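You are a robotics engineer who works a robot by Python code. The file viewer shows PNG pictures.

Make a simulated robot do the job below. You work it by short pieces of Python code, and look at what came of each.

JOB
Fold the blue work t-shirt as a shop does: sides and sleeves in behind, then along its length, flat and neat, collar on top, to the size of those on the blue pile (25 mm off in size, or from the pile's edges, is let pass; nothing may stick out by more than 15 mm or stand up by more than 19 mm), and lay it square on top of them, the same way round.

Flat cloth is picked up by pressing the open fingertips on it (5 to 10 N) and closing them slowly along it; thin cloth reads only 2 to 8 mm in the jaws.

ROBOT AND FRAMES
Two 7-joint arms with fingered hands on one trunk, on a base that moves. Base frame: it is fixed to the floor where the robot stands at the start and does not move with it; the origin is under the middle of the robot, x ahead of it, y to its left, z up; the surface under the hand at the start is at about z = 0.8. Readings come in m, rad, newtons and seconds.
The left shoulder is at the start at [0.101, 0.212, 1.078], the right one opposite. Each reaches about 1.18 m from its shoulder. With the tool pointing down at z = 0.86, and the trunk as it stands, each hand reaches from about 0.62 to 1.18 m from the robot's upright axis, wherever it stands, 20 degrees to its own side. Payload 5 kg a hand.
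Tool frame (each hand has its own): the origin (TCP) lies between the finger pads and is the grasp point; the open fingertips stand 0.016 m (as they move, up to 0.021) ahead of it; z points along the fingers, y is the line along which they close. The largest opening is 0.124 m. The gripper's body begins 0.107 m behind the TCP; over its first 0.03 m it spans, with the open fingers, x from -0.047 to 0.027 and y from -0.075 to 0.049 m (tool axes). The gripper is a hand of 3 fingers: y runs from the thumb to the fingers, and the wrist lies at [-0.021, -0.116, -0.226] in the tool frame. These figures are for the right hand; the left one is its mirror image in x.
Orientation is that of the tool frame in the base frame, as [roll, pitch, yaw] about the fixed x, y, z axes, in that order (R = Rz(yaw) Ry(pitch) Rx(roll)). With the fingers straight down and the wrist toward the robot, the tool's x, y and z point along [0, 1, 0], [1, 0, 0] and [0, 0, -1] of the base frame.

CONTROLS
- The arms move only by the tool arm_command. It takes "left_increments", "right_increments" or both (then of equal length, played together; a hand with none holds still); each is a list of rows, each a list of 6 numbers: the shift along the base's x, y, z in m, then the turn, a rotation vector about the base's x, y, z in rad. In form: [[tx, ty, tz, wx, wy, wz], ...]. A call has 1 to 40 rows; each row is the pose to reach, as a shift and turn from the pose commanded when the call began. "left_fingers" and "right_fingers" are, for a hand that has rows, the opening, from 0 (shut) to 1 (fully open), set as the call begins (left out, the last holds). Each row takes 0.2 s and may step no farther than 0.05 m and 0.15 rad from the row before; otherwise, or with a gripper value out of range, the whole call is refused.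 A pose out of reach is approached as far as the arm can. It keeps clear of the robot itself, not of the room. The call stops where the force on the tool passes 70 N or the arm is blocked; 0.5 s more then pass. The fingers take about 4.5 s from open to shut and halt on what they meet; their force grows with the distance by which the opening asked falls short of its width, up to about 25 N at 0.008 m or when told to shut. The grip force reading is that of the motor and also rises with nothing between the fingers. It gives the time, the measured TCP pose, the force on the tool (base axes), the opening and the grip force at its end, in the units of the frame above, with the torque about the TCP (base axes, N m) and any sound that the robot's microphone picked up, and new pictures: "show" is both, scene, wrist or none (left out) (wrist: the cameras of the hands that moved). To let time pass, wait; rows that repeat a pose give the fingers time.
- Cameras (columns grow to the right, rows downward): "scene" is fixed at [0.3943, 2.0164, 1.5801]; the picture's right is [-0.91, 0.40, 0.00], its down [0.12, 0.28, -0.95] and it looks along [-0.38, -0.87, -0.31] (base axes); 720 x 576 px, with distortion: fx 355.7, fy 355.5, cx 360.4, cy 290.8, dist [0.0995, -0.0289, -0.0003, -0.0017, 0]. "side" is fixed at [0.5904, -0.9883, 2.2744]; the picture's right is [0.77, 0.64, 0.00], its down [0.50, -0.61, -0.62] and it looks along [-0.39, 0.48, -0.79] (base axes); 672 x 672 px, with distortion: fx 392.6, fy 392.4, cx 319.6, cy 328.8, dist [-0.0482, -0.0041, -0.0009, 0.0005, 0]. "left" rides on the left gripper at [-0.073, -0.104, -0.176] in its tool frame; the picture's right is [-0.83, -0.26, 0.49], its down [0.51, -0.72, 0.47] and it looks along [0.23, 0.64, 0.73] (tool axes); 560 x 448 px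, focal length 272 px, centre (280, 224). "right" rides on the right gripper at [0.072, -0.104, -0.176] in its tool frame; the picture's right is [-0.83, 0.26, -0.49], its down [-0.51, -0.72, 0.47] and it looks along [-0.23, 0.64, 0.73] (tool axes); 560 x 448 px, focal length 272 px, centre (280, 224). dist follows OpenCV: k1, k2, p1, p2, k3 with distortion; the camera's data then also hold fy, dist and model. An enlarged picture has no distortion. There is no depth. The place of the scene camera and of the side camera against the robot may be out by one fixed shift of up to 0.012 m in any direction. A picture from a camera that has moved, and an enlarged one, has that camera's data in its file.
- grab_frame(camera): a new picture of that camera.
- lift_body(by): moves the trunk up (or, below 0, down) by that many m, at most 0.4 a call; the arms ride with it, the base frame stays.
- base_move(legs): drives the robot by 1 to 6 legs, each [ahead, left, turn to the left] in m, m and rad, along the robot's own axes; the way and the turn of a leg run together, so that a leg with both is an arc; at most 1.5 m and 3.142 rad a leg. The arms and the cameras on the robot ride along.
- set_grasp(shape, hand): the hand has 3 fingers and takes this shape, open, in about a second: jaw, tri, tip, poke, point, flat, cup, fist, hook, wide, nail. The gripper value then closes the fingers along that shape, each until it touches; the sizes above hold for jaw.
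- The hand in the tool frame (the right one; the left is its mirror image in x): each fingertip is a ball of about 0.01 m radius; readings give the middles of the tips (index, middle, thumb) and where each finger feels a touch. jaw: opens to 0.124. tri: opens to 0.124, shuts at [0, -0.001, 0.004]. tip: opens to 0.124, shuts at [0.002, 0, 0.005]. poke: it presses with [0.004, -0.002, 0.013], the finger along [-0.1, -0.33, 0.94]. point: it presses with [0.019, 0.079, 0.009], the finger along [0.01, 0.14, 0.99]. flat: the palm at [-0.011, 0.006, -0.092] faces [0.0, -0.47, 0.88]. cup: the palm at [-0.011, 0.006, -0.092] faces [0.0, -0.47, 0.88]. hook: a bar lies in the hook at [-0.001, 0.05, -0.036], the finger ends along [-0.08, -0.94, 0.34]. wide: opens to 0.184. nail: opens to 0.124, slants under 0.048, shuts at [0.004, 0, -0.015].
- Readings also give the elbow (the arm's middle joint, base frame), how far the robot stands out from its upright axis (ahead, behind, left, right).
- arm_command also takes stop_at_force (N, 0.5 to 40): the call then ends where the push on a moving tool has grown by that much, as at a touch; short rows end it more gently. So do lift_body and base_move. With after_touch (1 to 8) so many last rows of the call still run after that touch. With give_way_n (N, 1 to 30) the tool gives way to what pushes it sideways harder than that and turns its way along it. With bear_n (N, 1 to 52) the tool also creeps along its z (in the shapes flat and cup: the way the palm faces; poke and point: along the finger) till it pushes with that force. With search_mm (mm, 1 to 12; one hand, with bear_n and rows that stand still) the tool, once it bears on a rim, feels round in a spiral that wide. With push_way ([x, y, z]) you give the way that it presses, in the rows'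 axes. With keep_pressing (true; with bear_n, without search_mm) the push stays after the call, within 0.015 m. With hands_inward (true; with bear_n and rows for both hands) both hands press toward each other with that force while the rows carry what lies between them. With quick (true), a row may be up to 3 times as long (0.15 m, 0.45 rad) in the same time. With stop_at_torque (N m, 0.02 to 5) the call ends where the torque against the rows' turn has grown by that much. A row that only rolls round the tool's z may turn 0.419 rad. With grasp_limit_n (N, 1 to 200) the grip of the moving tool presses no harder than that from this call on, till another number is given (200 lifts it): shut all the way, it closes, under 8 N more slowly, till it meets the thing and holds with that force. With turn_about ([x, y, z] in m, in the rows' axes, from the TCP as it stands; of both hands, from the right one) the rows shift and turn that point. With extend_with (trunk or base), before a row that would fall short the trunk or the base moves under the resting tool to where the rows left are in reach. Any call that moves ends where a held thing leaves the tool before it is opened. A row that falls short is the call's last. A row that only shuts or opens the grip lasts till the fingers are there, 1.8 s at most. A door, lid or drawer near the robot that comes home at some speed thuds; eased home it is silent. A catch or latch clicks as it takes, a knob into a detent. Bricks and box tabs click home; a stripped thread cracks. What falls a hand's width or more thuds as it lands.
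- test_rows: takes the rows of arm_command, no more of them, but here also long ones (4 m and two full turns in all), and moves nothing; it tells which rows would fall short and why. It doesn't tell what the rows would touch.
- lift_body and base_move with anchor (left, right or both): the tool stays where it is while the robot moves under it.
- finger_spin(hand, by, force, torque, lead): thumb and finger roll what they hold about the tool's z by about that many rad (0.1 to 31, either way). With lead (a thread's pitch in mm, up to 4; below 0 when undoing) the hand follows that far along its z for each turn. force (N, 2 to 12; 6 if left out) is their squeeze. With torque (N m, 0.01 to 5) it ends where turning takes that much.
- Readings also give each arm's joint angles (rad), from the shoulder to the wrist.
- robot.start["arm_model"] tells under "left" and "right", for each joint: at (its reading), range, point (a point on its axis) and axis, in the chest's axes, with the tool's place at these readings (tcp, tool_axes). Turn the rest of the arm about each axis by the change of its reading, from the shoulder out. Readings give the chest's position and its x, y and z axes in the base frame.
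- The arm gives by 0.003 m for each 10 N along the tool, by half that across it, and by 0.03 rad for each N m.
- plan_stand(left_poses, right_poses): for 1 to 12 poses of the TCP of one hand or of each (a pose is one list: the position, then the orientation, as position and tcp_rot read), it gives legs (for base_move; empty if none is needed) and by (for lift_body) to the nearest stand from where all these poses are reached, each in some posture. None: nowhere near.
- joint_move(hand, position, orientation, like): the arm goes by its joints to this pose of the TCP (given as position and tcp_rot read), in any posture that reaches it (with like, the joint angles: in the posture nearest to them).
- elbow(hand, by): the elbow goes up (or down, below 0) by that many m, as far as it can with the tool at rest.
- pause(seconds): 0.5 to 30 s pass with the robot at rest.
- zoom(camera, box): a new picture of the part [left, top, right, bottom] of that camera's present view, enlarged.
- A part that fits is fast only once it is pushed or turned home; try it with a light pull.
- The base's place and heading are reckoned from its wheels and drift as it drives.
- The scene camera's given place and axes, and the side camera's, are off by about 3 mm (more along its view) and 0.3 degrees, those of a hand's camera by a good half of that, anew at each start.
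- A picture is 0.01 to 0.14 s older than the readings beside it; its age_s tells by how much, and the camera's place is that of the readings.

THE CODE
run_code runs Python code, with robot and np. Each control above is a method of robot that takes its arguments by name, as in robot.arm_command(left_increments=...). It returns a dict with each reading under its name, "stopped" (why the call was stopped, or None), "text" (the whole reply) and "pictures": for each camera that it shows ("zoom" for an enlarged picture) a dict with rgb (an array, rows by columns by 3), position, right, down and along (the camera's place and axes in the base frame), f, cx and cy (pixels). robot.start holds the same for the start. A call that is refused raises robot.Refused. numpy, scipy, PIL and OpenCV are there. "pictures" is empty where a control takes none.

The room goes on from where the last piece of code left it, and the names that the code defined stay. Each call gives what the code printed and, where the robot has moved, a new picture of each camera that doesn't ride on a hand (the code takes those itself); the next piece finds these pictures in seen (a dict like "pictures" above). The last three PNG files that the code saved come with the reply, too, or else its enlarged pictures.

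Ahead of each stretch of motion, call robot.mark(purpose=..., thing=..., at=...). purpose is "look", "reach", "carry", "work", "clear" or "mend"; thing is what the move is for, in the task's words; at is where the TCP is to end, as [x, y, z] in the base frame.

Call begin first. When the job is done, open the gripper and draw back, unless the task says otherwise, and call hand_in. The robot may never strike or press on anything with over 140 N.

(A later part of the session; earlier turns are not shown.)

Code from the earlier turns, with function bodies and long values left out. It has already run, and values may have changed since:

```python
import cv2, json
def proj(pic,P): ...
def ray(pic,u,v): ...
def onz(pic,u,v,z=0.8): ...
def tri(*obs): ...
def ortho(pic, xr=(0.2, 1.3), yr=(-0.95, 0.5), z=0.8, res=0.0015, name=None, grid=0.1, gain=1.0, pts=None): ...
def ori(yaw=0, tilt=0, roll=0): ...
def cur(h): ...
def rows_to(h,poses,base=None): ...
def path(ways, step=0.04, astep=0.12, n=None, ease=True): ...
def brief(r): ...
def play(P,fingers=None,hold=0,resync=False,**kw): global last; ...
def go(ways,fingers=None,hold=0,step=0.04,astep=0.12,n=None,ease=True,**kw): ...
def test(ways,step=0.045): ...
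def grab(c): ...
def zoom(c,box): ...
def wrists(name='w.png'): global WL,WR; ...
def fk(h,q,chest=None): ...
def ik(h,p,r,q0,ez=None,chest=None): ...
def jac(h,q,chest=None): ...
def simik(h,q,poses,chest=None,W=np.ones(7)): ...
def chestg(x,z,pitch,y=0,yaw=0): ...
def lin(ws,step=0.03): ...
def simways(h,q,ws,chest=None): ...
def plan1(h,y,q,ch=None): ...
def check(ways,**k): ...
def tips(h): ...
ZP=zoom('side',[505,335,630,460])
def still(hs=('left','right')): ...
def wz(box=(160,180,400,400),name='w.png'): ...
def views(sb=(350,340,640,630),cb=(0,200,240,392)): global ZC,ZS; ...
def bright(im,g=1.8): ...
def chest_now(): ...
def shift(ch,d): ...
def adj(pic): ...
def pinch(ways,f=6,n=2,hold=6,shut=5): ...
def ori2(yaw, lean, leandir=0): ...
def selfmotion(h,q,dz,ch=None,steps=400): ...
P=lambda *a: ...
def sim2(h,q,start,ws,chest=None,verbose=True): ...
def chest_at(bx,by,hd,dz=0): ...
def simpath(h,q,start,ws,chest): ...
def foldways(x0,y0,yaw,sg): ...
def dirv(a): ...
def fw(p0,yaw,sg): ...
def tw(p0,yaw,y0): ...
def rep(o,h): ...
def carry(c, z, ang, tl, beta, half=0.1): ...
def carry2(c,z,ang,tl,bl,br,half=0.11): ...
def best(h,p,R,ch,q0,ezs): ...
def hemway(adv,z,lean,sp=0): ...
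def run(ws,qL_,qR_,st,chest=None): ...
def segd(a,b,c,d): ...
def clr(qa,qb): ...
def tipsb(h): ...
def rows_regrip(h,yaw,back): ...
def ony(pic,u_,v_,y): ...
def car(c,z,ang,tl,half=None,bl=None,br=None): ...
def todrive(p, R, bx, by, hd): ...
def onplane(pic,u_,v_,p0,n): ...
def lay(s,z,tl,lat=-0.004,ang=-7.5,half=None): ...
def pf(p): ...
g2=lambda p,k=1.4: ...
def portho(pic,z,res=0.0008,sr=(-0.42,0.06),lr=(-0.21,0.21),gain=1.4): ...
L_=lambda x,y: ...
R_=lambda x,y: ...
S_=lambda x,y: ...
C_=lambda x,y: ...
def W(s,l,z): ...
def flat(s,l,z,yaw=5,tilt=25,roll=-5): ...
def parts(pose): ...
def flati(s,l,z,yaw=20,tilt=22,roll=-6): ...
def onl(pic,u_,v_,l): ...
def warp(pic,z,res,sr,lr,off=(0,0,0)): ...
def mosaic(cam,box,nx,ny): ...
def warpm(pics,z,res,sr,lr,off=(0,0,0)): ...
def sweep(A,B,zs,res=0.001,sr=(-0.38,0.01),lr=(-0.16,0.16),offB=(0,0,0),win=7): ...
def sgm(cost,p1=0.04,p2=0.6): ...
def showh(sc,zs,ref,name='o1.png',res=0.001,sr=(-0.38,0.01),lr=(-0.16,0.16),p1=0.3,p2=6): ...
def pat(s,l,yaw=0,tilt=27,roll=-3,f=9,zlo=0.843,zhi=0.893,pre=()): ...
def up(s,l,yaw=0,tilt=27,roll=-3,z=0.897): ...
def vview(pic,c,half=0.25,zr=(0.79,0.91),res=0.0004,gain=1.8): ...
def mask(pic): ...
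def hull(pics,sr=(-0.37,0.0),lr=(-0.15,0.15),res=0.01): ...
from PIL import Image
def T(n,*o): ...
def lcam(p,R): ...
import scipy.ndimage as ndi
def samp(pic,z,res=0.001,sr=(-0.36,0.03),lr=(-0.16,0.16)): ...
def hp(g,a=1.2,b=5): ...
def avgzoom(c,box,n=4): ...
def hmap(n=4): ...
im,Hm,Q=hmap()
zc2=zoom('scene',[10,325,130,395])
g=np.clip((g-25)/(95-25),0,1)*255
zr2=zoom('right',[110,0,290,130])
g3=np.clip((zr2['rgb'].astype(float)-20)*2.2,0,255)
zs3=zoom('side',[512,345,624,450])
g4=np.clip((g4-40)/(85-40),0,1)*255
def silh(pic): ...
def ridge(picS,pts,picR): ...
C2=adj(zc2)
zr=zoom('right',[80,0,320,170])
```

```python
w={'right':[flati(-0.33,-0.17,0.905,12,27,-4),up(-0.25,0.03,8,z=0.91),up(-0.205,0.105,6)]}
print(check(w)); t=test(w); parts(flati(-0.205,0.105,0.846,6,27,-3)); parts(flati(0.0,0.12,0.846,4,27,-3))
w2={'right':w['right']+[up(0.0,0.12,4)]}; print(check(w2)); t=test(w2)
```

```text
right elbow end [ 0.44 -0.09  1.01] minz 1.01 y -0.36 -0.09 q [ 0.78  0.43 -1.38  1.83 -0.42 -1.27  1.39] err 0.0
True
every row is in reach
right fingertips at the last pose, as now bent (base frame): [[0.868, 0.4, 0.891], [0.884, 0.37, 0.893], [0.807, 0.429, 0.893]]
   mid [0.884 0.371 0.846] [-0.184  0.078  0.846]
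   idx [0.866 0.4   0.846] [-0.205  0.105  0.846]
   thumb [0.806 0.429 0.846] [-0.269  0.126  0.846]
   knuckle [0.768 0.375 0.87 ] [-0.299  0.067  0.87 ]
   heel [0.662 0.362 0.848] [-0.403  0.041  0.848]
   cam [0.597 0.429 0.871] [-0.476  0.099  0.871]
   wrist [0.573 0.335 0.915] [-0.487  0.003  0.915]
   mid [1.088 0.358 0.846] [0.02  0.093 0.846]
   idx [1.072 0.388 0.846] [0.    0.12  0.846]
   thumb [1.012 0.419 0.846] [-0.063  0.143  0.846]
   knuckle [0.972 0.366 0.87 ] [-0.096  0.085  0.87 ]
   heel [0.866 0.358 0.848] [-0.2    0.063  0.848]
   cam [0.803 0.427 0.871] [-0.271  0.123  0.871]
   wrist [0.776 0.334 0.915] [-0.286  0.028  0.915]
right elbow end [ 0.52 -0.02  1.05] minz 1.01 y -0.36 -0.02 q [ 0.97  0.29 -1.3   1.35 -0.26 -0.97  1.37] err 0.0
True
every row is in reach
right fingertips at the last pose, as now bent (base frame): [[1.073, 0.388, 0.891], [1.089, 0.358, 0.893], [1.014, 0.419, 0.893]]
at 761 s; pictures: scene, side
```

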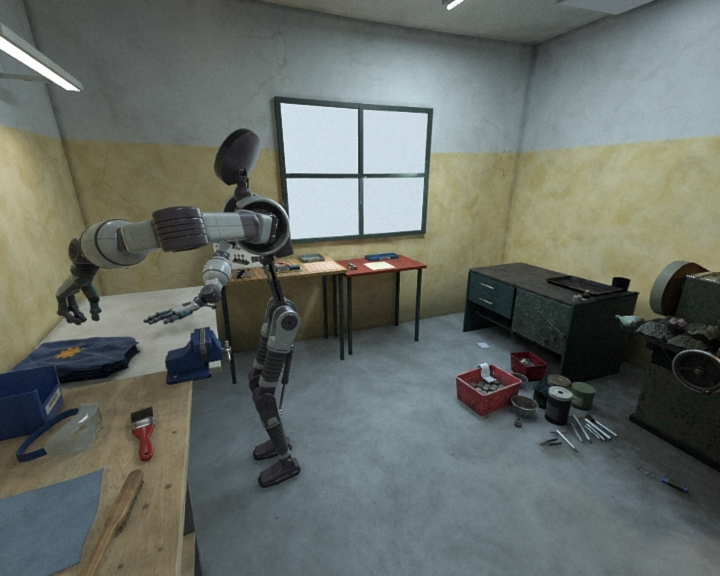

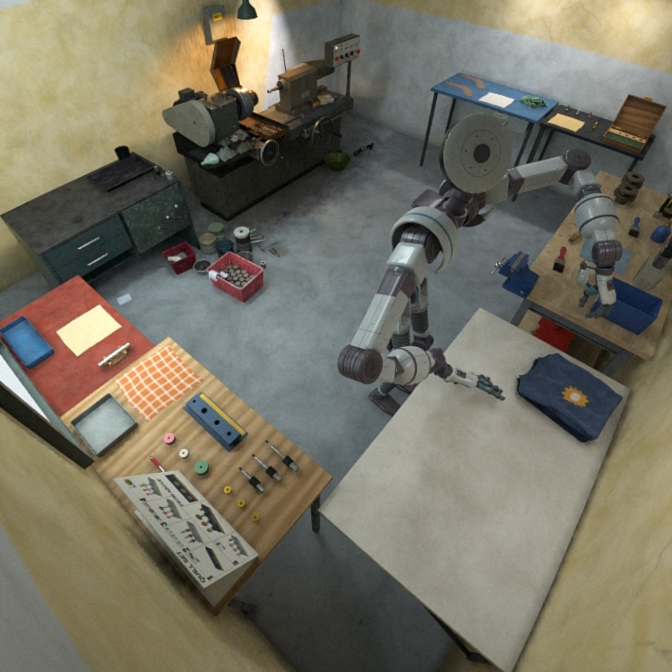

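```python
robot.mark(purpose='work',thing='blue work t-shirt',at=list(map(float,flati(-0.205,0.105,0.846,6,26,-3)[0])))
pat(-0.205,0.105,6,26,-3,pre=[flati(-0.33,-0.17,0.905,12,27,-4),up(-0.25,0.03,8,z=0.91)])
Image.fromarray(g2(zoom('scene',[10,290,190,400]),1.6)).save('a.png')
robot.mark(purpose='work',thing='blue work t-shirt',at=list(map(float,flati(-0.135,0.118,0.846,6,25,-3)[0])))
pat(-0.135,0.118,6,25,-3,pre=[up(-0.205,0.105,6,26,z=0.888)])
Image.fromarray(g2(zoom('scene',[10,290,190,400]),1.6)).save('b.png')
Image.fromarray(g2(zoom('side',[490,320,630,460]),1.6)).save('c.png')
```

```text
t 764.6 stopped None
left [0.7859, 0.5158, 1.0794] [-2.967, 0.004, 1.137] F [0.0, 0.9, 0.2] gap 0.0266 grip 0.1
right [0.7745, 0.3698, 0.7874] [2.71, 0.06, 1.677] F [-0.3, -0.2, 1.0] gap 0.0 grip 0.0
t 766.5 stopped stopped in row 6 (right hand): the force on the tool changed by as much as was asked; the commanded pose now lies on the row's line, as far along as the tool got
left [0.7858, 0.5158, 1.0789] [-2.967, 0.004, 1.137] F [0.2, 0.6, 0.0] gap 0.0266 grip 0.0
right [0.7756, 0.3704, 0.7736] [2.682, 0.047, 1.675] F [0.6, -0.9, 6.9] gap 0.1192 grip 0.2
  pat [array([-0.206,  0.104,  0.854]), array([-0.185,  0.077,  0.853]), array([-0.269,  0.128,  0.853])]
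t 768.7 stopped None
left [0.7859, 0.5159, 1.0792] [-2.967, 0.004, 1.137] F [0.0, 0.6, 0.0] gap 0.0266 grip 0.1
right [0.8445, 0.3726, 0.7883] [2.73, 0.066, 1.678] F [-0.8, 0.0, 1.5] gap 0.0 grip 0.0
t 770.8 stopped stopped in row 6 (right hand): the force on the tool changed by as much as was asked; the commanded pose now lies on the row's line, as far along as the tool got
left [0.785, 0.5158, 1.0791] [-2.967, 0.004, 1.137] F [-0.2, 0.6, 0.0] gap 0.0266 grip 0.1
right [0.8445, 0.3736, 0.7768] [2.713, 0.053, 1.679] F [1.0, 0.3, 6.8] gap 0.1192 grip 0.0
  pat [array([-0.135,  0.119,  0.853]), array([-0.115,  0.091,  0.855]), array([-0.199,  0.14 ,  0.855])]
at 771 s; pictures: scene, side, a.png, b.png, c.png
```

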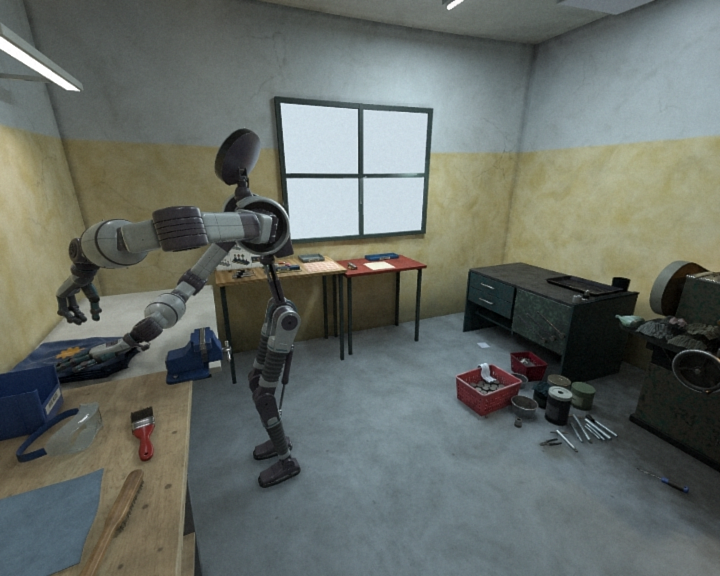

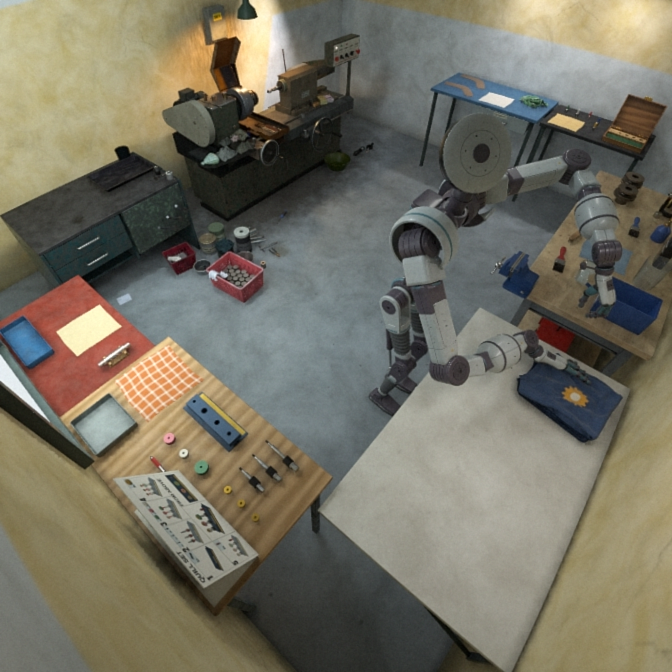

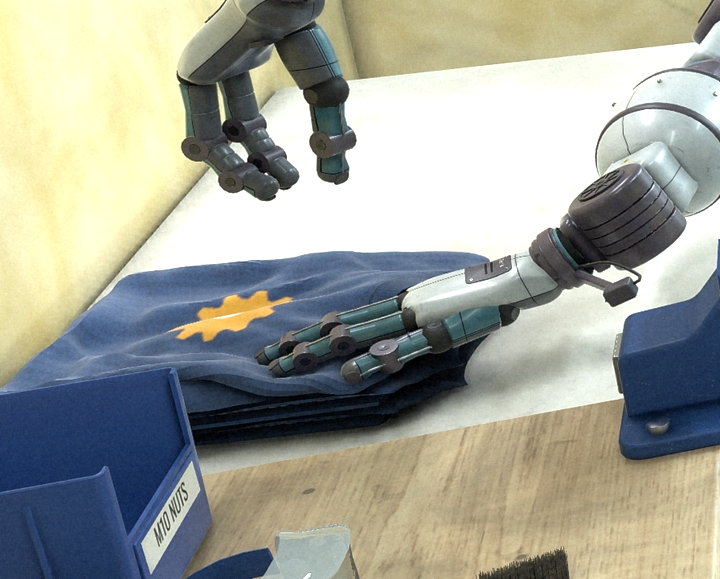

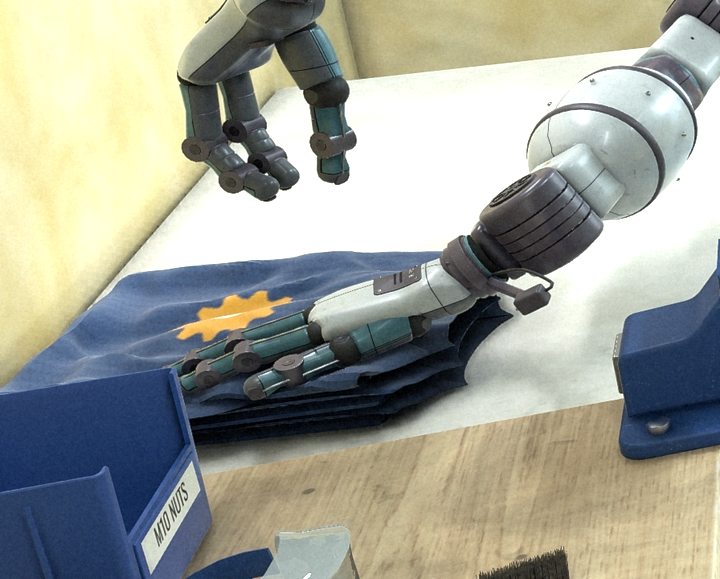

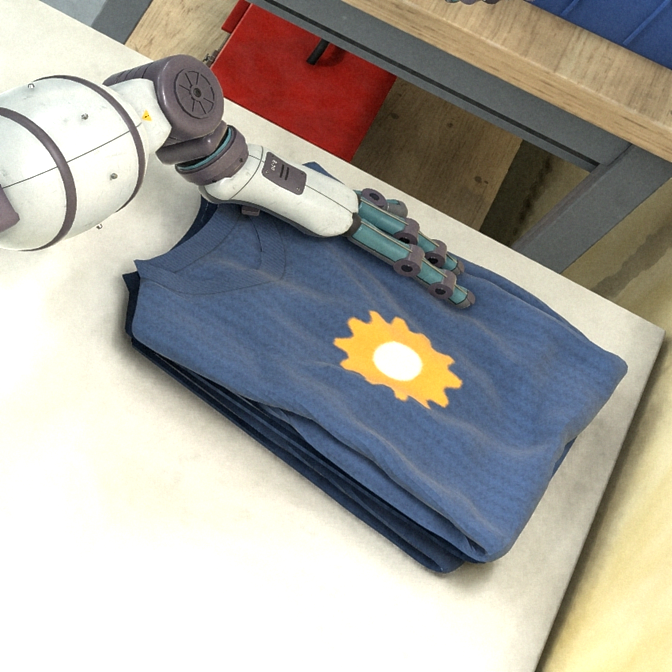

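```python
prev=(-0.135,0.118,6,25)
for (s,l,yaw,tl) in [(-0.065,0.10,5,23),(-0.008,0.113,3,22),(-0.012,-0.03,3,22),(-0.012,-0.092,3,22)]:
    robot.mark(purpose='work',thing='blue work t-shirt',at=list(map(float,flati(s,l,0.846,yaw,tl,-3)[0])))
    pat(s,l,yaw,tl,-3,pre=[up(*prev,z=0.89)],zlo=0.841)
    prev=(s,l,yaw,tl)
    if abs(l-0.113)<1e-6: Image.fromarray(g2(zoom('side',[490,320,630,460]),1.6)).save('a.png')
Image.fromarray(g2(zoom('scene',[10,290,190,400]),1.6)).save('b.png')
Image.fromarray(g2(zoom('side',[490,320,630,460]),1.6)).save('c.png')
```

```text
t 772.9 stopped None
left [0.7857, 0.5158, 1.0793] [-2.967, 0.002, 1.136] F [0.1, 0.7, 0.1] gap 0.0266 grip 0.0
right [0.9086, 0.3467, 0.7919] [2.762, 0.062, 1.656] F [-0.3, -0.3, 1.1] gap 0.0 grip 0.0
t 775.3 stopped stopped in row 7 (right hand): the force on the tool changed by as much as was asked; the commanded pose now lies on the row's line, as far along as the tool got
left [0.7851, 0.5159, 1.079] [-2.967, 0.004, 1.137] F [-0.3, 0.7, -0.1] gap 0.0266 grip 0.2
right [0.9094, 0.3481, 0.779] [2.74, 0.05, 1.656] F [1.4, -0.5, 6.1] gap 0.1192 grip 0.0
  pat [array([-0.066,  0.1  ,  0.853]), array([-0.046,  0.071,  0.852]), array([-0.128,  0.12 ,  0.857])]
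t 777.2 stopped None
left [0.786, 0.516, 1.0788] [-2.967, 0.004, 1.137] F [-0.1, 1.0, 0.1] gap 0.0266 grip 0.1
right [0.9647, 0.3559, 0.7938] [2.779, 0.065, 1.625] F [-0.4, -0.3, 1.3] gap 0.0 grip 0.1
t 779.9 stopped stopped in row 7 (right hand): the force on the tool changed by as much as was asked; the commanded pose now lies on the row's line, as far along as the tool got
left [0.7852, 0.516, 1.0784] [-2.967, 0.004, 1.137] F [0.0, 0.8, 0.0] gap 0.0266 grip 0.0
right [0.9654, 0.3577, 0.7777] [2.755, 0.053, 1.623] F [-0.4, -0.7, 7.6] gap 0.1192 grip 0.1
  pat [array([-0.008,  0.115,  0.851]), array([0.011, 0.086, 0.849]), array([-0.07 ,  0.139,  0.853])]
t 782.9 stopped None
left [0.7856, 0.5157, 1.0792] [-2.967, 0.002, 1.136] F [-0.2, 0.7, -0.1] gap 0.0266 grip 0.0
right [0.9409, 0.2134, 0.7931] [2.785, 0.065, 1.625] F [-0.6, -0.6, 0.8] gap 0.0 grip 0.2
t 785.0 stopped stopped in row 7 (right hand): the force on the tool changed by as much as was asked; the commanded pose now lies on the row's line, as far along as the tool got
left [0.7854, 0.5157, 1.0783] [-2.967, 0.004, 1.137] F [0.1, 0.8, 0.0] gap 0.0266 grip 0.0
right [0.9423, 0.2152, 0.7787] [2.755, 0.059, 1.622] F [-1.2, -1.0, 6.0] gap 0.1192 grip 0.1
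  pat [array([-0.013, -0.03 ,  0.849]), array([ 0.006, -0.058,  0.85 ]), array([-0.075, -0.005,  0.855])]
t 787.5 stopped None
left [0.7857, 0.5153, 1.0787] [-2.967, 0.002, 1.136] F [0.1, 0.8, 0.0] gap 0.0266 grip 0.1
right [0.9333, 0.1526, 0.7939] [2.785, 0.061, 1.627] F [-0.3, -0.3, 0.5] gap 0.1192 grip 0.0
t 789.5 stopped stopped in row 7 (right hand): the force on the tool changed by as much as was asked; the commanded pose now lies on the row's line, as far along as the tool got
left [0.7852, 0.5157, 1.0778] [-2.967, 0.004, 1.137] F [0.1, 0.9, -0.1] gap 0.0266 grip 0.1
right [0.9341, 0.1538, 0.7802] [2.757, 0.057, 1.627] F [0.7, -0.4, 5.9] gap 0.0 grip 0.1
  pat [array([-0.012, -0.092,  0.852]), array([ 0.007, -0.12 ,  0.851]), array([-0.074, -0.068,  0.858])]
at 790 s; pictures: scene, side, a.png, b.png, c.png
```

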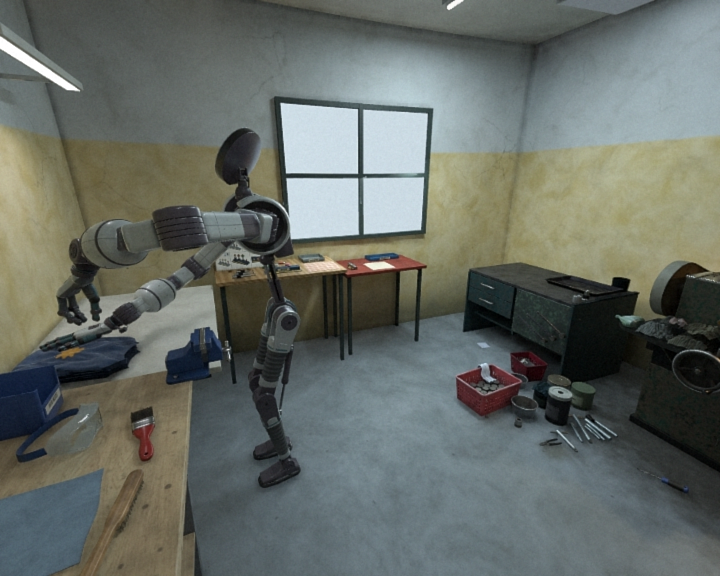

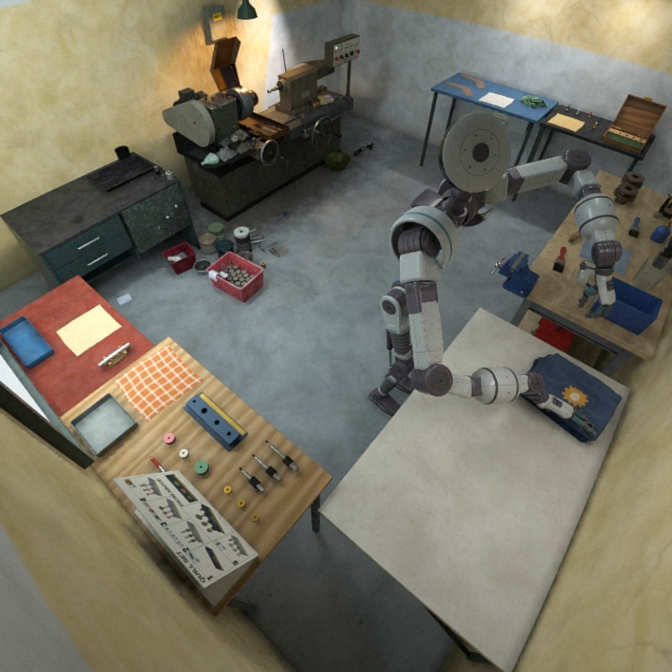

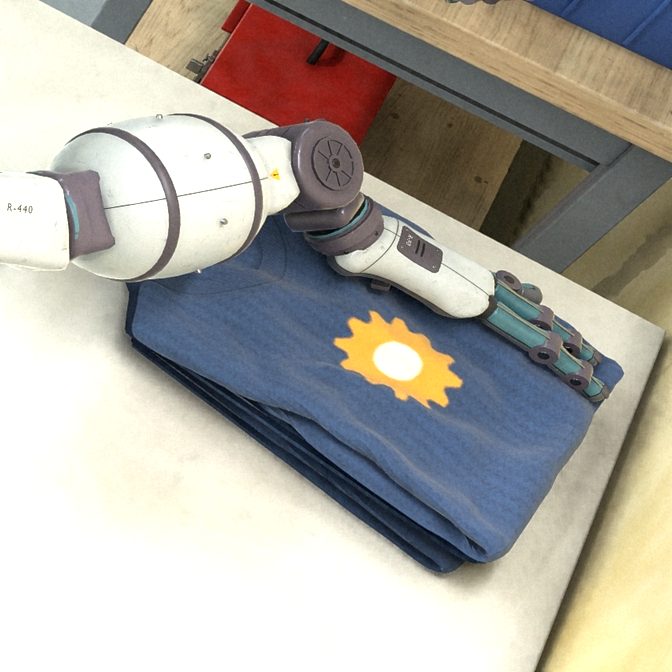

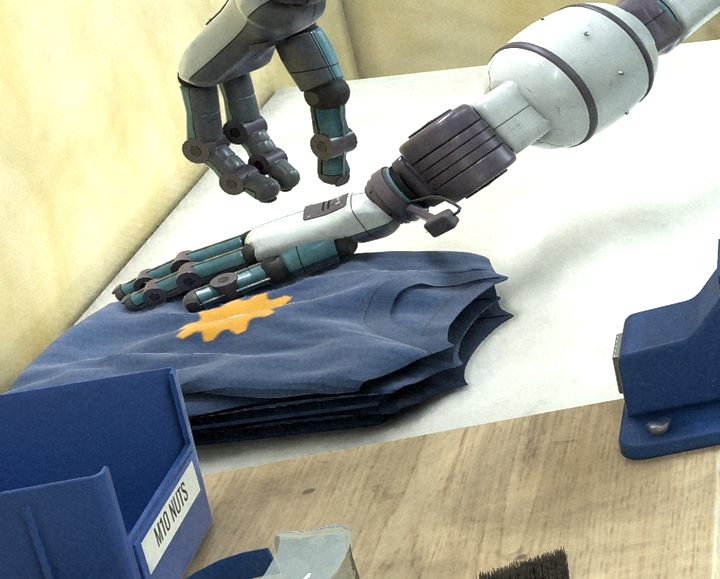

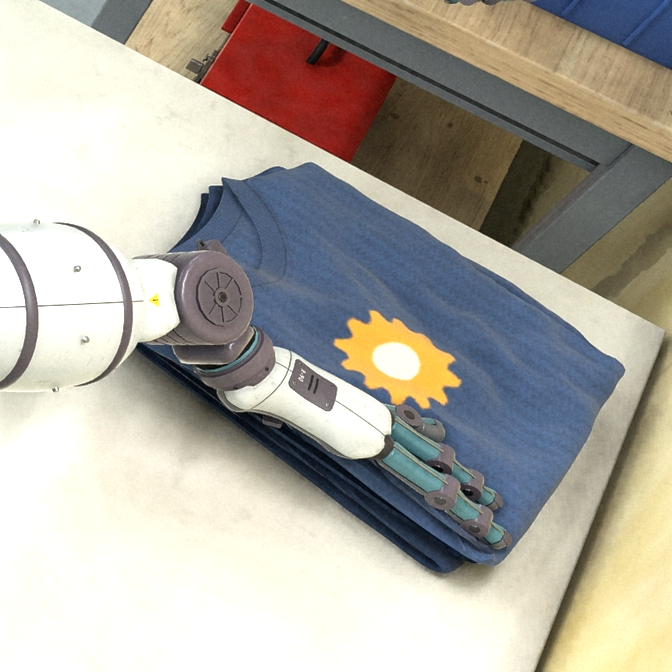

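```python
for (s,l,yaw,tl) in [(-0.085,-0.088,3,24),(-0.16,-0.082,4,25),(-0.15,0.014,4,25)]:
    robot.mark(purpose='work',thing='blue work t-shirt',at=list(map(float,flati(s,l,0.846,yaw,tl,-3)[0])))
    pat(s,l,yaw,tl,-3,pre=[up(*prev,z=0.89)],zlo=0.840)
    prev=(s,l,yaw,tl)
park=flati(-0.40,-0.24,0.872,14,28,-5)
robot.mark(purpose='clear',thing='blue work t-shirt',at=list(map(float,park[0])))
w={'right':[up(*prev,z=0.895),flati(-0.30,-0.14,0.905,10,27,-4),park]}
print(check(w))
r=go(w,step=0.035)
zr=zoom('right',[80,0,320,170])
Image.fromarray(vview(zr,W(-0.17,0,0.85),half=0.24)).save('a.png')
zc=zoom('scene',[10,310,155,400]); Image.fromarray(g2(zc,1.7)).save('b.png')
zs=zoom('side',[500,335,625,460]); Image.fromarray(g2(zs,1.6)).save('c.png')
```

```text
t 791.4 stopped None
left [0.7853, 0.5156, 1.0779] [-2.967, 0.002, 1.136] F [-0.1, 0.8, 0.0] gap 0.0266 grip 0.0
right [0.8633, 0.1669, 0.79] [2.752, 0.053, 1.622] F [-0.5, -0.3, 0.7] gap 0.0 grip 0.0
t 793.2 stopped stopped in row 7 (right hand): the force on the tool changed by as much as was asked; the commanded pose now lies on the row's line, as far along as the tool got
left [0.7853, 0.5156, 1.0774] [-2.967, 0.004, 1.137] F [-0.3, 0.6, -0.2] gap 0.0266 grip 0.1
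right [0.8652, 0.1682, 0.7779] [2.728, 0.042, 1.619] F [-0.6, -1.2, 5.5] gap 0.1192 grip 0.0
  pat [array([-0.086, -0.089,  0.853]), array([-0.065, -0.117,  0.853]), array([-0.146, -0.064,  0.857])]
t 795.4 stopped None
left [0.7853, 0.5157, 1.0779] [-2.967, 0.002, 1.136] F [-0.1, 0.7, 0.0] gap 0.0266 grip 0.1
right [0.791, 0.1806, 0.7885] [2.725, 0.064, 1.638] F [-0.1, -0.3, 0.9] gap 0.0 grip 0.1
t 797.1 stopped stopped in row 6 (right hand): the force on the tool changed by as much as was asked; the commanded pose now lies on the row's line, as far along as the tool got
left [0.7855, 0.5155, 1.0772] [-2.967, 0.004, 1.137] F [-0.2, 0.8, -0.1] gap 0.0266 grip 0.0
right [0.7928, 0.1812, 0.7775] [2.708, 0.051, 1.636] F [0.4, -0.5, 5.7] gap 0.1192 grip 0.0
  pat [array([-0.16 , -0.083,  0.854]), array([-0.14 , -0.111,  0.855]), array([-0.223, -0.059,  0.857])]
t 799.8 stopped None
left [0.7858, 0.5157, 1.0776] [-2.967, 0.004, 1.137] F [0.1, 1.0, -0.1] gap 0.0266 grip 0.0
right [0.8153, 0.2751, 0.7893] [2.729, 0.067, 1.648] F [-0.7, -0.2, 0.6] gap 0.1192 grip 0.0
t 801.9 stopped stopped in row 7 (right hand): the force on the tool changed by as much as was asked; the commanded pose now lies on the row's line, as far along as the tool got
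left [0.7856, 0.5155, 1.0773] [-2.967, 0.004, 1.137] F [-0.1, 0.9, -0.5] gap 0.0266 grip 0.0
right [0.8159, 0.2761, 0.7761] [2.705, 0.054, 1.647] F [-0.1, 0.0, 6.1] gap 0.1192 grip 0.1
  pat [array([-0.15 ,  0.016,  0.852]), array([-0.13 , -0.012,  0.854]), array([-0.213,  0.037,  0.855])]
right elbow end [ 0.21 -0.36  1.19] minz 1.01 y -0.36 -0.14 q [ 0.28  1.24 -1.29  2.21 -0.95 -0.91  1.82] err 0.0
True
t 805.5 stopped None
left [0.7855, 0.5156, 1.0771] [-2.967, 0.004, 1.137] F [-0.1, 0.7, -0.1] gap 0.0266 grip 0.0
right [0.5439, 0.0377, 0.789] [2.675, 0.1, 1.816] F [-0.5, 0.0, 0.3] gap 0.1192 grip 0.0
at 806 s; pictures: scene, side, a.png, b.png, c.png
```

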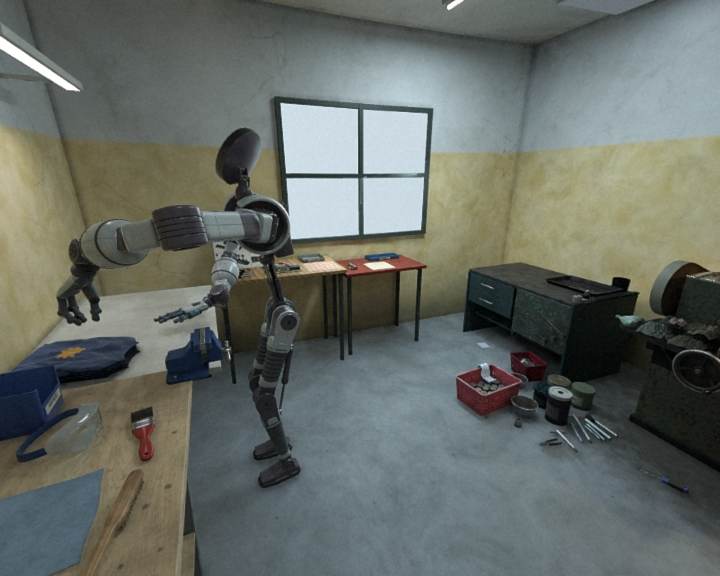

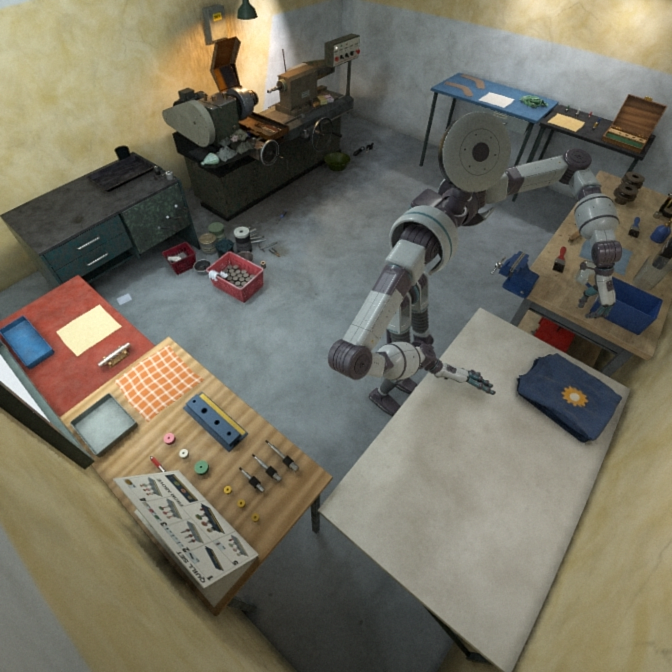

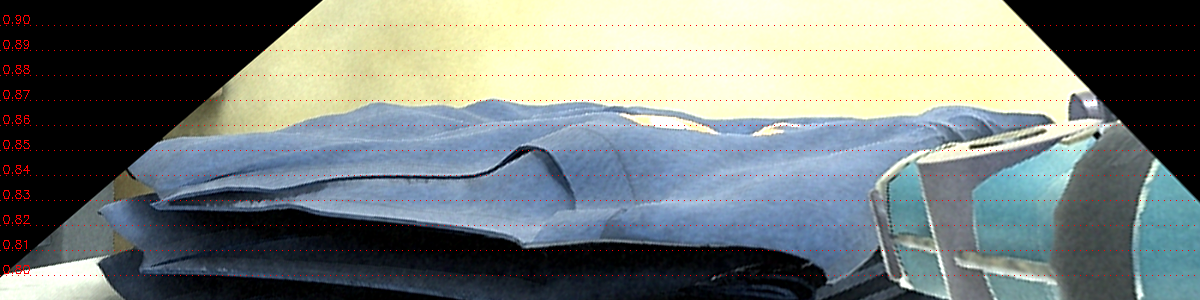

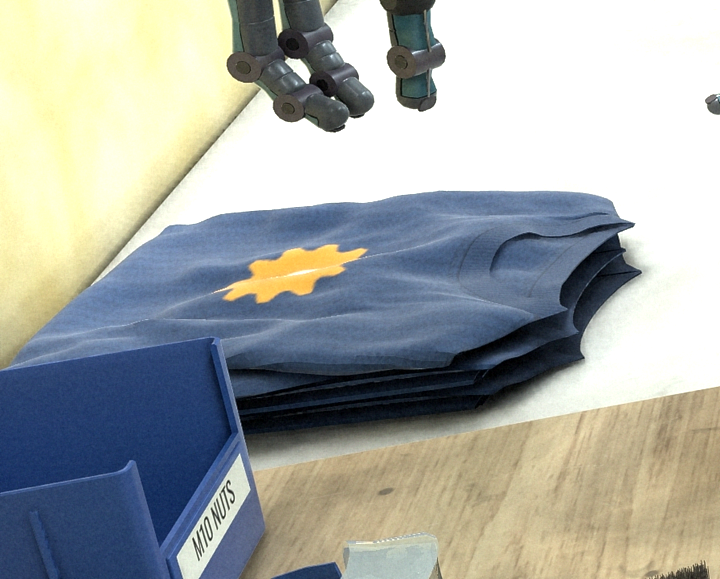

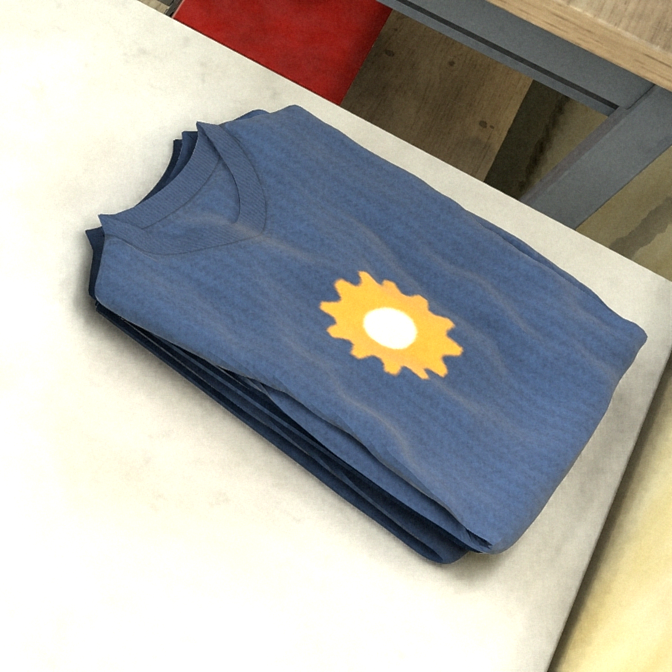

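```python
zl=zoom('left',[230,20,560,300])
im=np.hstack([portho(adj(zs),0.85,sr=(-0.42,0.08)),portho(zl,0.85,sr=(-0.42,0.08))]); Image.fromarray(im).save('a.png')
zc2=avgzoom('scene',[10,325,130,395],3); g=zc2['rgb'].astype(float).mean(2); g=np.clip((g-25)/(100-25),0,1)*255
Image.fromarray(g.astype(np.uint8)).save('b.png')
zr2=zoom('right',[110,10,290,150]); g3=np.clip((zr2['rgb'].astype(float)-20)*2.2,0,255); Image.fromarray(g3.astype(np.uint8)).save('c.png')
ss,ls,H=hull([zr,adj(zc)])
print('      ',' '.join(f'{int(round(l*1000)):4d}' for l in ls[::2]))
for i in range(0,len(ss),2): print(f'{ss[i]:.3f}',' '.join(f'{int(round(h*1000-800)):4d}' for h in H[i,::2]))
```

```text
145  125  105   85   65   45   25    5  -15  -35  -55  -75  -95 -115 -135
-0.005   60   60   62   60   59   58   55   56   56   57   56   59   35   43   48
-0.025   63   61   62   62   61   59   56   56   57   58   58   60   35   42   48
-0.045   62   63   62   63   62   62   60   57   58   59   59   60   35   42   48
-0.065   60   65   63   64   64   63   61   58   59   59   60   59   43   36   48
-0.085   62   62   65   63   65   64   64   62   59   60   61   61   63   35   49
-0.105   62   63   65   66   65   66   65   64   61   61   62   63   63   35   49
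-0.125   65   63   63   67   66   66   66   65   63   62   63   63   63   48   35
-0.145   62   66   65   64   68   66   69   67   66   63   64   64   64   66   35
-0.165   61   65   66   66   67   69   68   68   67   66   64   65   65   66   35
-0.185   58   62   67   66   67   70   69   70   69   67   65   66   66   66   48
-0.205   54   60   64   69   68   67   71   69   71   70   68   66   67   68   65
-0.225   55   56   62   65   70   69   70   71   71   71   70   67   68   68   63
-0.245   55   57   58   64   67   70   70   73   71   73   71   69   69   69   59
-0.265  120   57   58   60   66   70   71   71   74   73   73   72   69   66   57
-0.285  120   55   59   60   62   67   72   72   73   74   75   74   71   64   54
-0.305  120  120   56   60   62   64   69   74   73   75   74   75   68   59   48
-0.325  120  120   39   43   62   63   66   71   75   74   76   73   61   40   35
-0.345  120  120  120   41   45   64   65   69   73   75   35   35   35   35   35
-0.365  120   35   35   35   35   35   66   41   35   35   35   35   35   35   35
at 806 s; pictures: a.png, b.png, c.png
```

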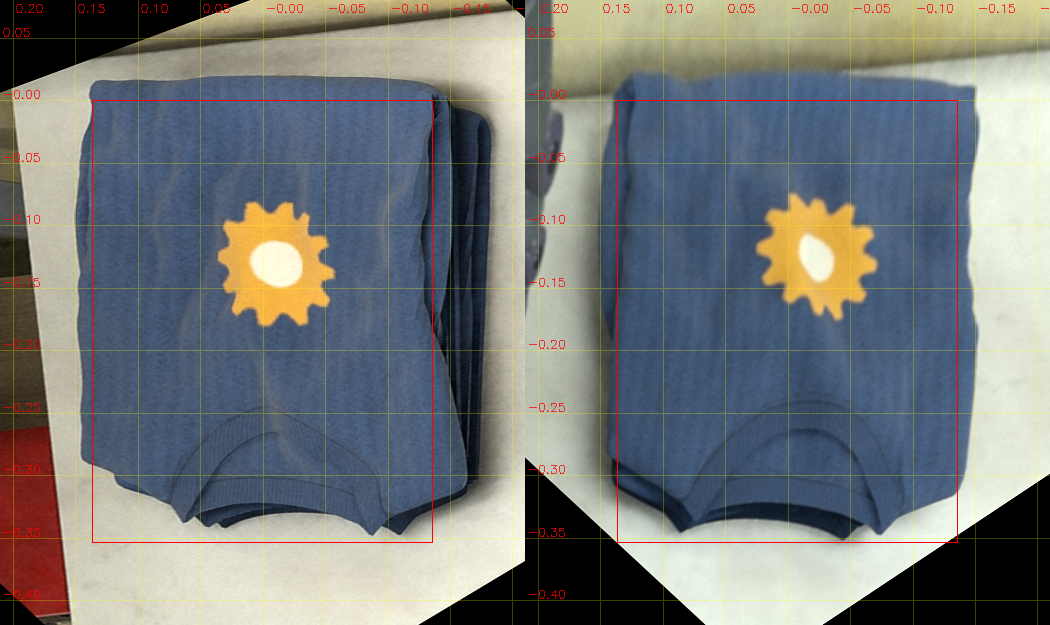

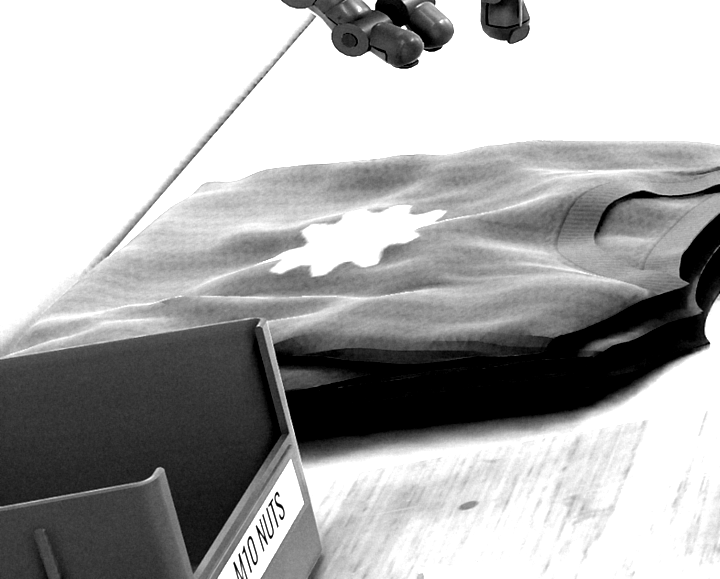

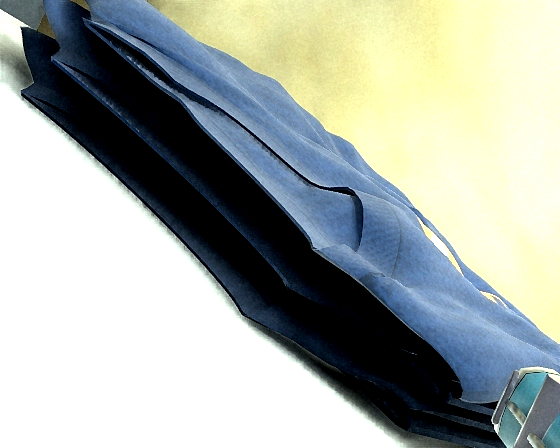

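```python
za=avgzoom('side',[512,370,604,448],3); Image.fromarray(np.clip(za['rgb']*2.2,0,255).astype(np.uint8)).save('a.png')
zb=avgzoom('left',[270,130,440,290],3); Image.fromarray(np.clip(zb['rgb']*2.2,0,255).astype(np.uint8)).save('b.png')
zd=avgzoom('right',[190,80,310,180],3); Image.fromarray(np.clip(zd['rgb']*2.2,0,255).astype(np.uint8)).save('c.png')
print(pf(zb['position']),pf(zd['position']),pf(adj(za)['position']))
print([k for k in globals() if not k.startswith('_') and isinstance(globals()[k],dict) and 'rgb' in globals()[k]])
```

```text
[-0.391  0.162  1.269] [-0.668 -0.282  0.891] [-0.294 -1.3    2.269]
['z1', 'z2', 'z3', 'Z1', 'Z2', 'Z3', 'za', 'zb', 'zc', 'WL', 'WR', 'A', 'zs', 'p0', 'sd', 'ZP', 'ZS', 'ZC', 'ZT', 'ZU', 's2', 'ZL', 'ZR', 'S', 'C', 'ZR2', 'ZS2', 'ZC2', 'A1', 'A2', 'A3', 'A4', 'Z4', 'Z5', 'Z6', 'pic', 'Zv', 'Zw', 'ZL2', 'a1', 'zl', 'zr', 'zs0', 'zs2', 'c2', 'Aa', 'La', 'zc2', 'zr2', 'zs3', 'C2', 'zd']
at 806 s; pictures: a.png, b.png, c.png
```

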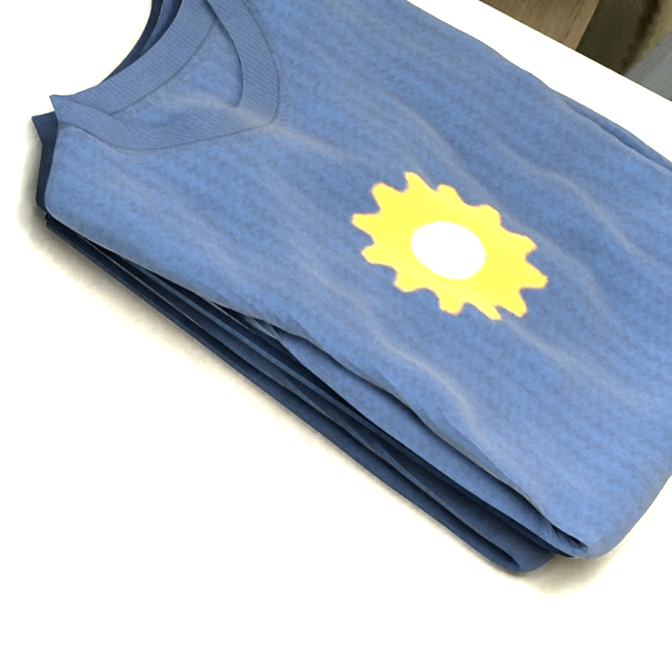

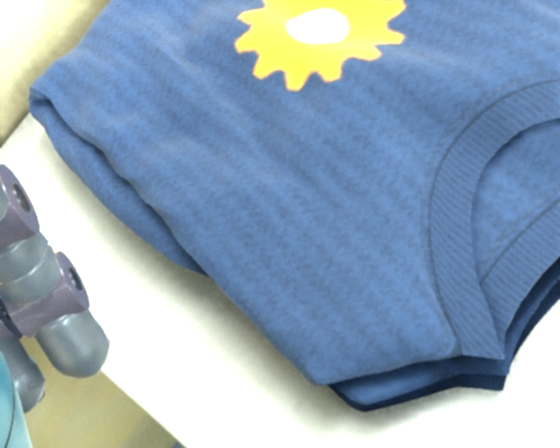

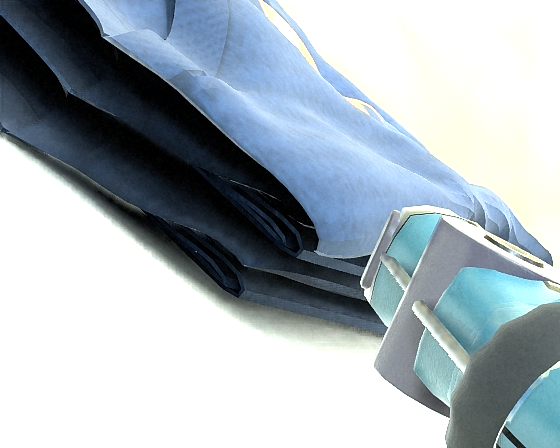

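```python
names=['ZP','ZS','ZC','ZT','ZU','Z1','Z2','Z3','Z4','Z5','Z6','Zv','Zw','ZL','ZR','ZL2','ZR2','ZS2','ZC2','A1','A2','A3','A4','p0']
tiles=[]
for n in names:
    im=cv2.resize(np.clip(globals()[n]['rgb'],0,255).astype(np.uint8),(200,180)); cv2.putText(im,n,(3,16),0,0.6,(255,0,0),2); tiles.append(im)
Image.fromarray(np.vstack([np.hstack(tiles[i:i+6]) for i in range(0,24,6)])).save('a.png')
import glob; print(len(glob.glob('*zoom*.png')), sorted(glob.glob('*'))[:30])
```

```text
0 ['a.png', 'b.png', 'c.png', 'm.png', 'now.json', 'o1.png', 'o2.png', 'o3.png', 'pics', 'printed.txt', 'w.png']
at 806 s; pictures: a.png
```

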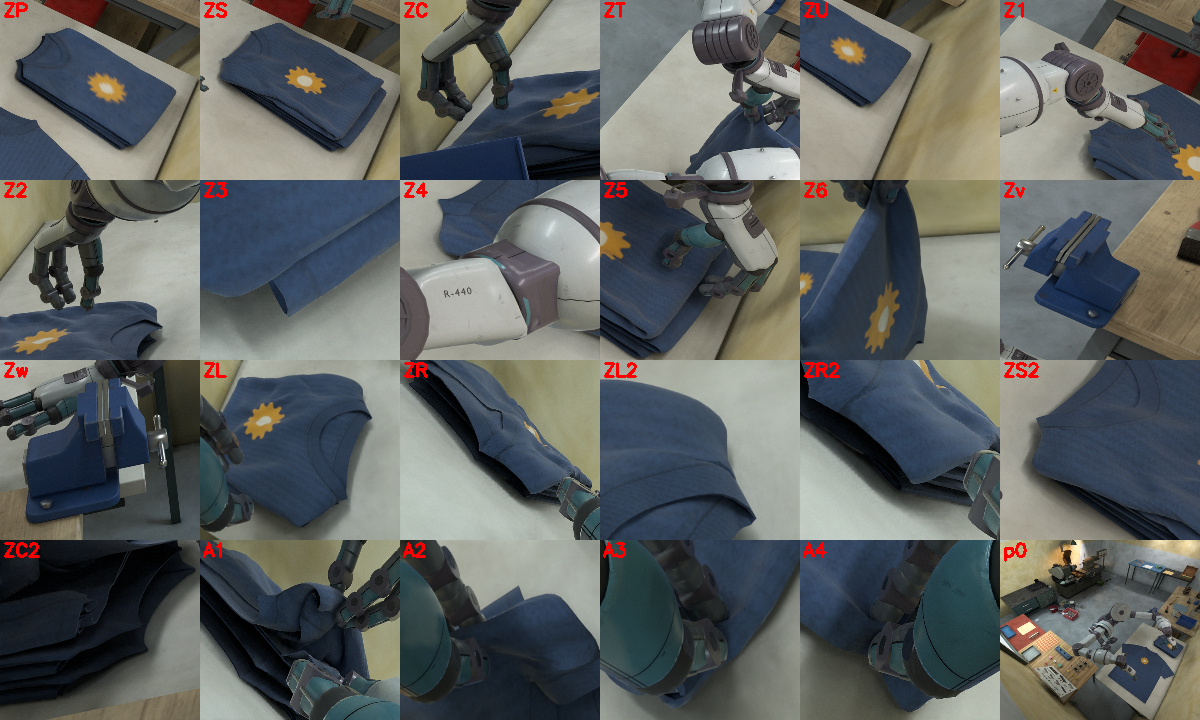

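```python
print(ZP['position'],zs['position'])
ZPa=adj(ZP) if np.allclose(ZP['position'],zs['position']) else ZP
im=np.hstack([portho(ZPa,0.832,res=0.0007,sr=(-0.40,0.05),lr=(-0.19,0.19),gain=1.8),portho(adj(zs),0.85,res=0.0007,sr=(-0.40,0.05),lr=(-0.19,0.19),gain=1.8)]); Image.fromarray(im).save('a.png')
import os; fs=sorted(os.listdir('pics')); print(len(fs),fs[:20])
```

```text
[ 0.5904 -0.9883  2.2744] [ 0.5904 -0.9882  2.2744]
2052 ['000_left.json', '000_left.png', '000_right.json', '000_right.png', '000_scene.json', '000_scene.png', '000_side.json', '000_side.png', '001_scene.json', '001_scene.png', '001_side.json', '001_side.png', '002_zoom.json', '002_zoom.png', '003_zoom.json', '003_zoom.png', '004_zoom.json', '004_zoom.png', '005_zoom.json', '005_zoom.png']
at 806 s; pictures: a.png
```

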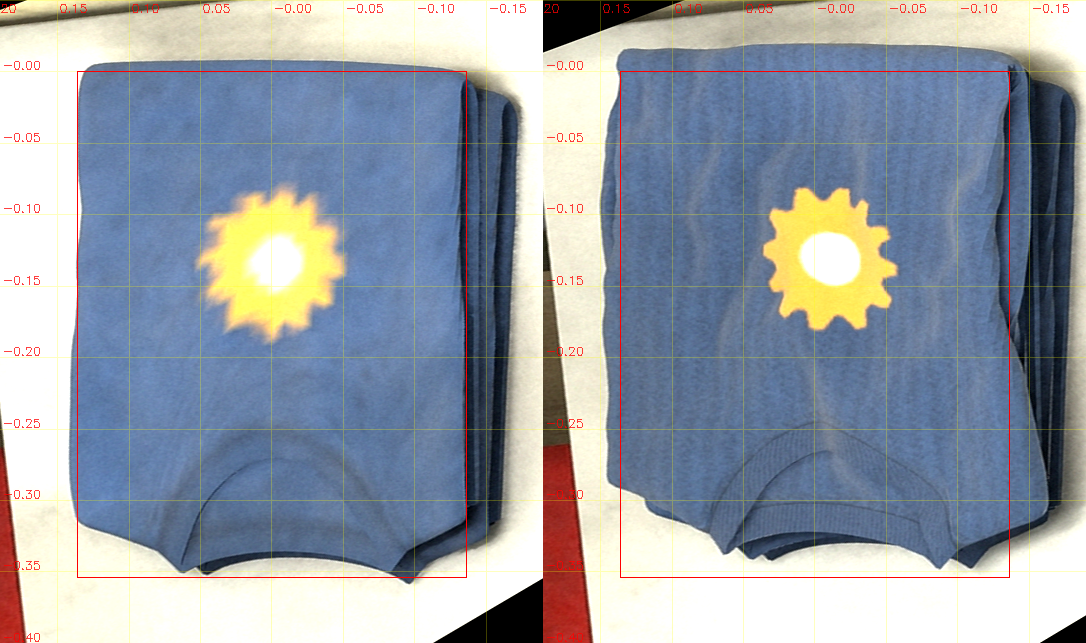

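```python
w={'left':[(W(-0.17,0.195,0.96),ori(-8,-3)),(W(-0.103,0.182,0.885),ori(-1.5,0)),(W(-0.103,0.178,0.857),ori(-1.5,0))]}
print(check(w))
robot.mark(purpose='reach',thing='blue work t-shirt',at=list(map(float,W(-0.103,0.178,0.857))))
r=go(w,fingers=0.52,step=0.03)
print([pf(t) for t in tipsb('left')], pf(cur('left')[0]))
zl=grab('left'); Image.fromarray(g2(zl,1.8)).save('a.png')
Image.fromarray(portho(zl,0.85,sr=(-0.25,0.06),lr=(0.0,0.24),res=0.0005,gain=1.8)).save('b.png')
zs=zoom('side',[555,345,635,425]); Image.fromarray(g2(zs,1.7)).save('c.png')
```

```text
left elbow end [0.58 0.75 1.3 ] minz 1.3 y 0.75 0.89 q [ 1.58  0.6  -1.98  1.42  0.79 -0.74  1.3 ] err 0.0
True
t 808.8 stopped None
left [0.9766, 0.4586, 0.8538] [-3.142, 0.005, 1.547] F [0.0, 0.4, 0.2] gap 0.0612 grip 0.1
right [0.5442, 0.038, 0.7893] [2.677, 0.1, 1.814] F [-0.4, -0.5, 0.6] gap 0.1192 grip 0.0
[array([-0.06 ,  0.174,  0.849]), array([-0.064,  0.198,  0.848]), array([-0.146,  0.173,  0.85 ])] [-0.103  0.178  0.854]
at 809 s; pictures: scene, side, a.png, b.png, c.png
```

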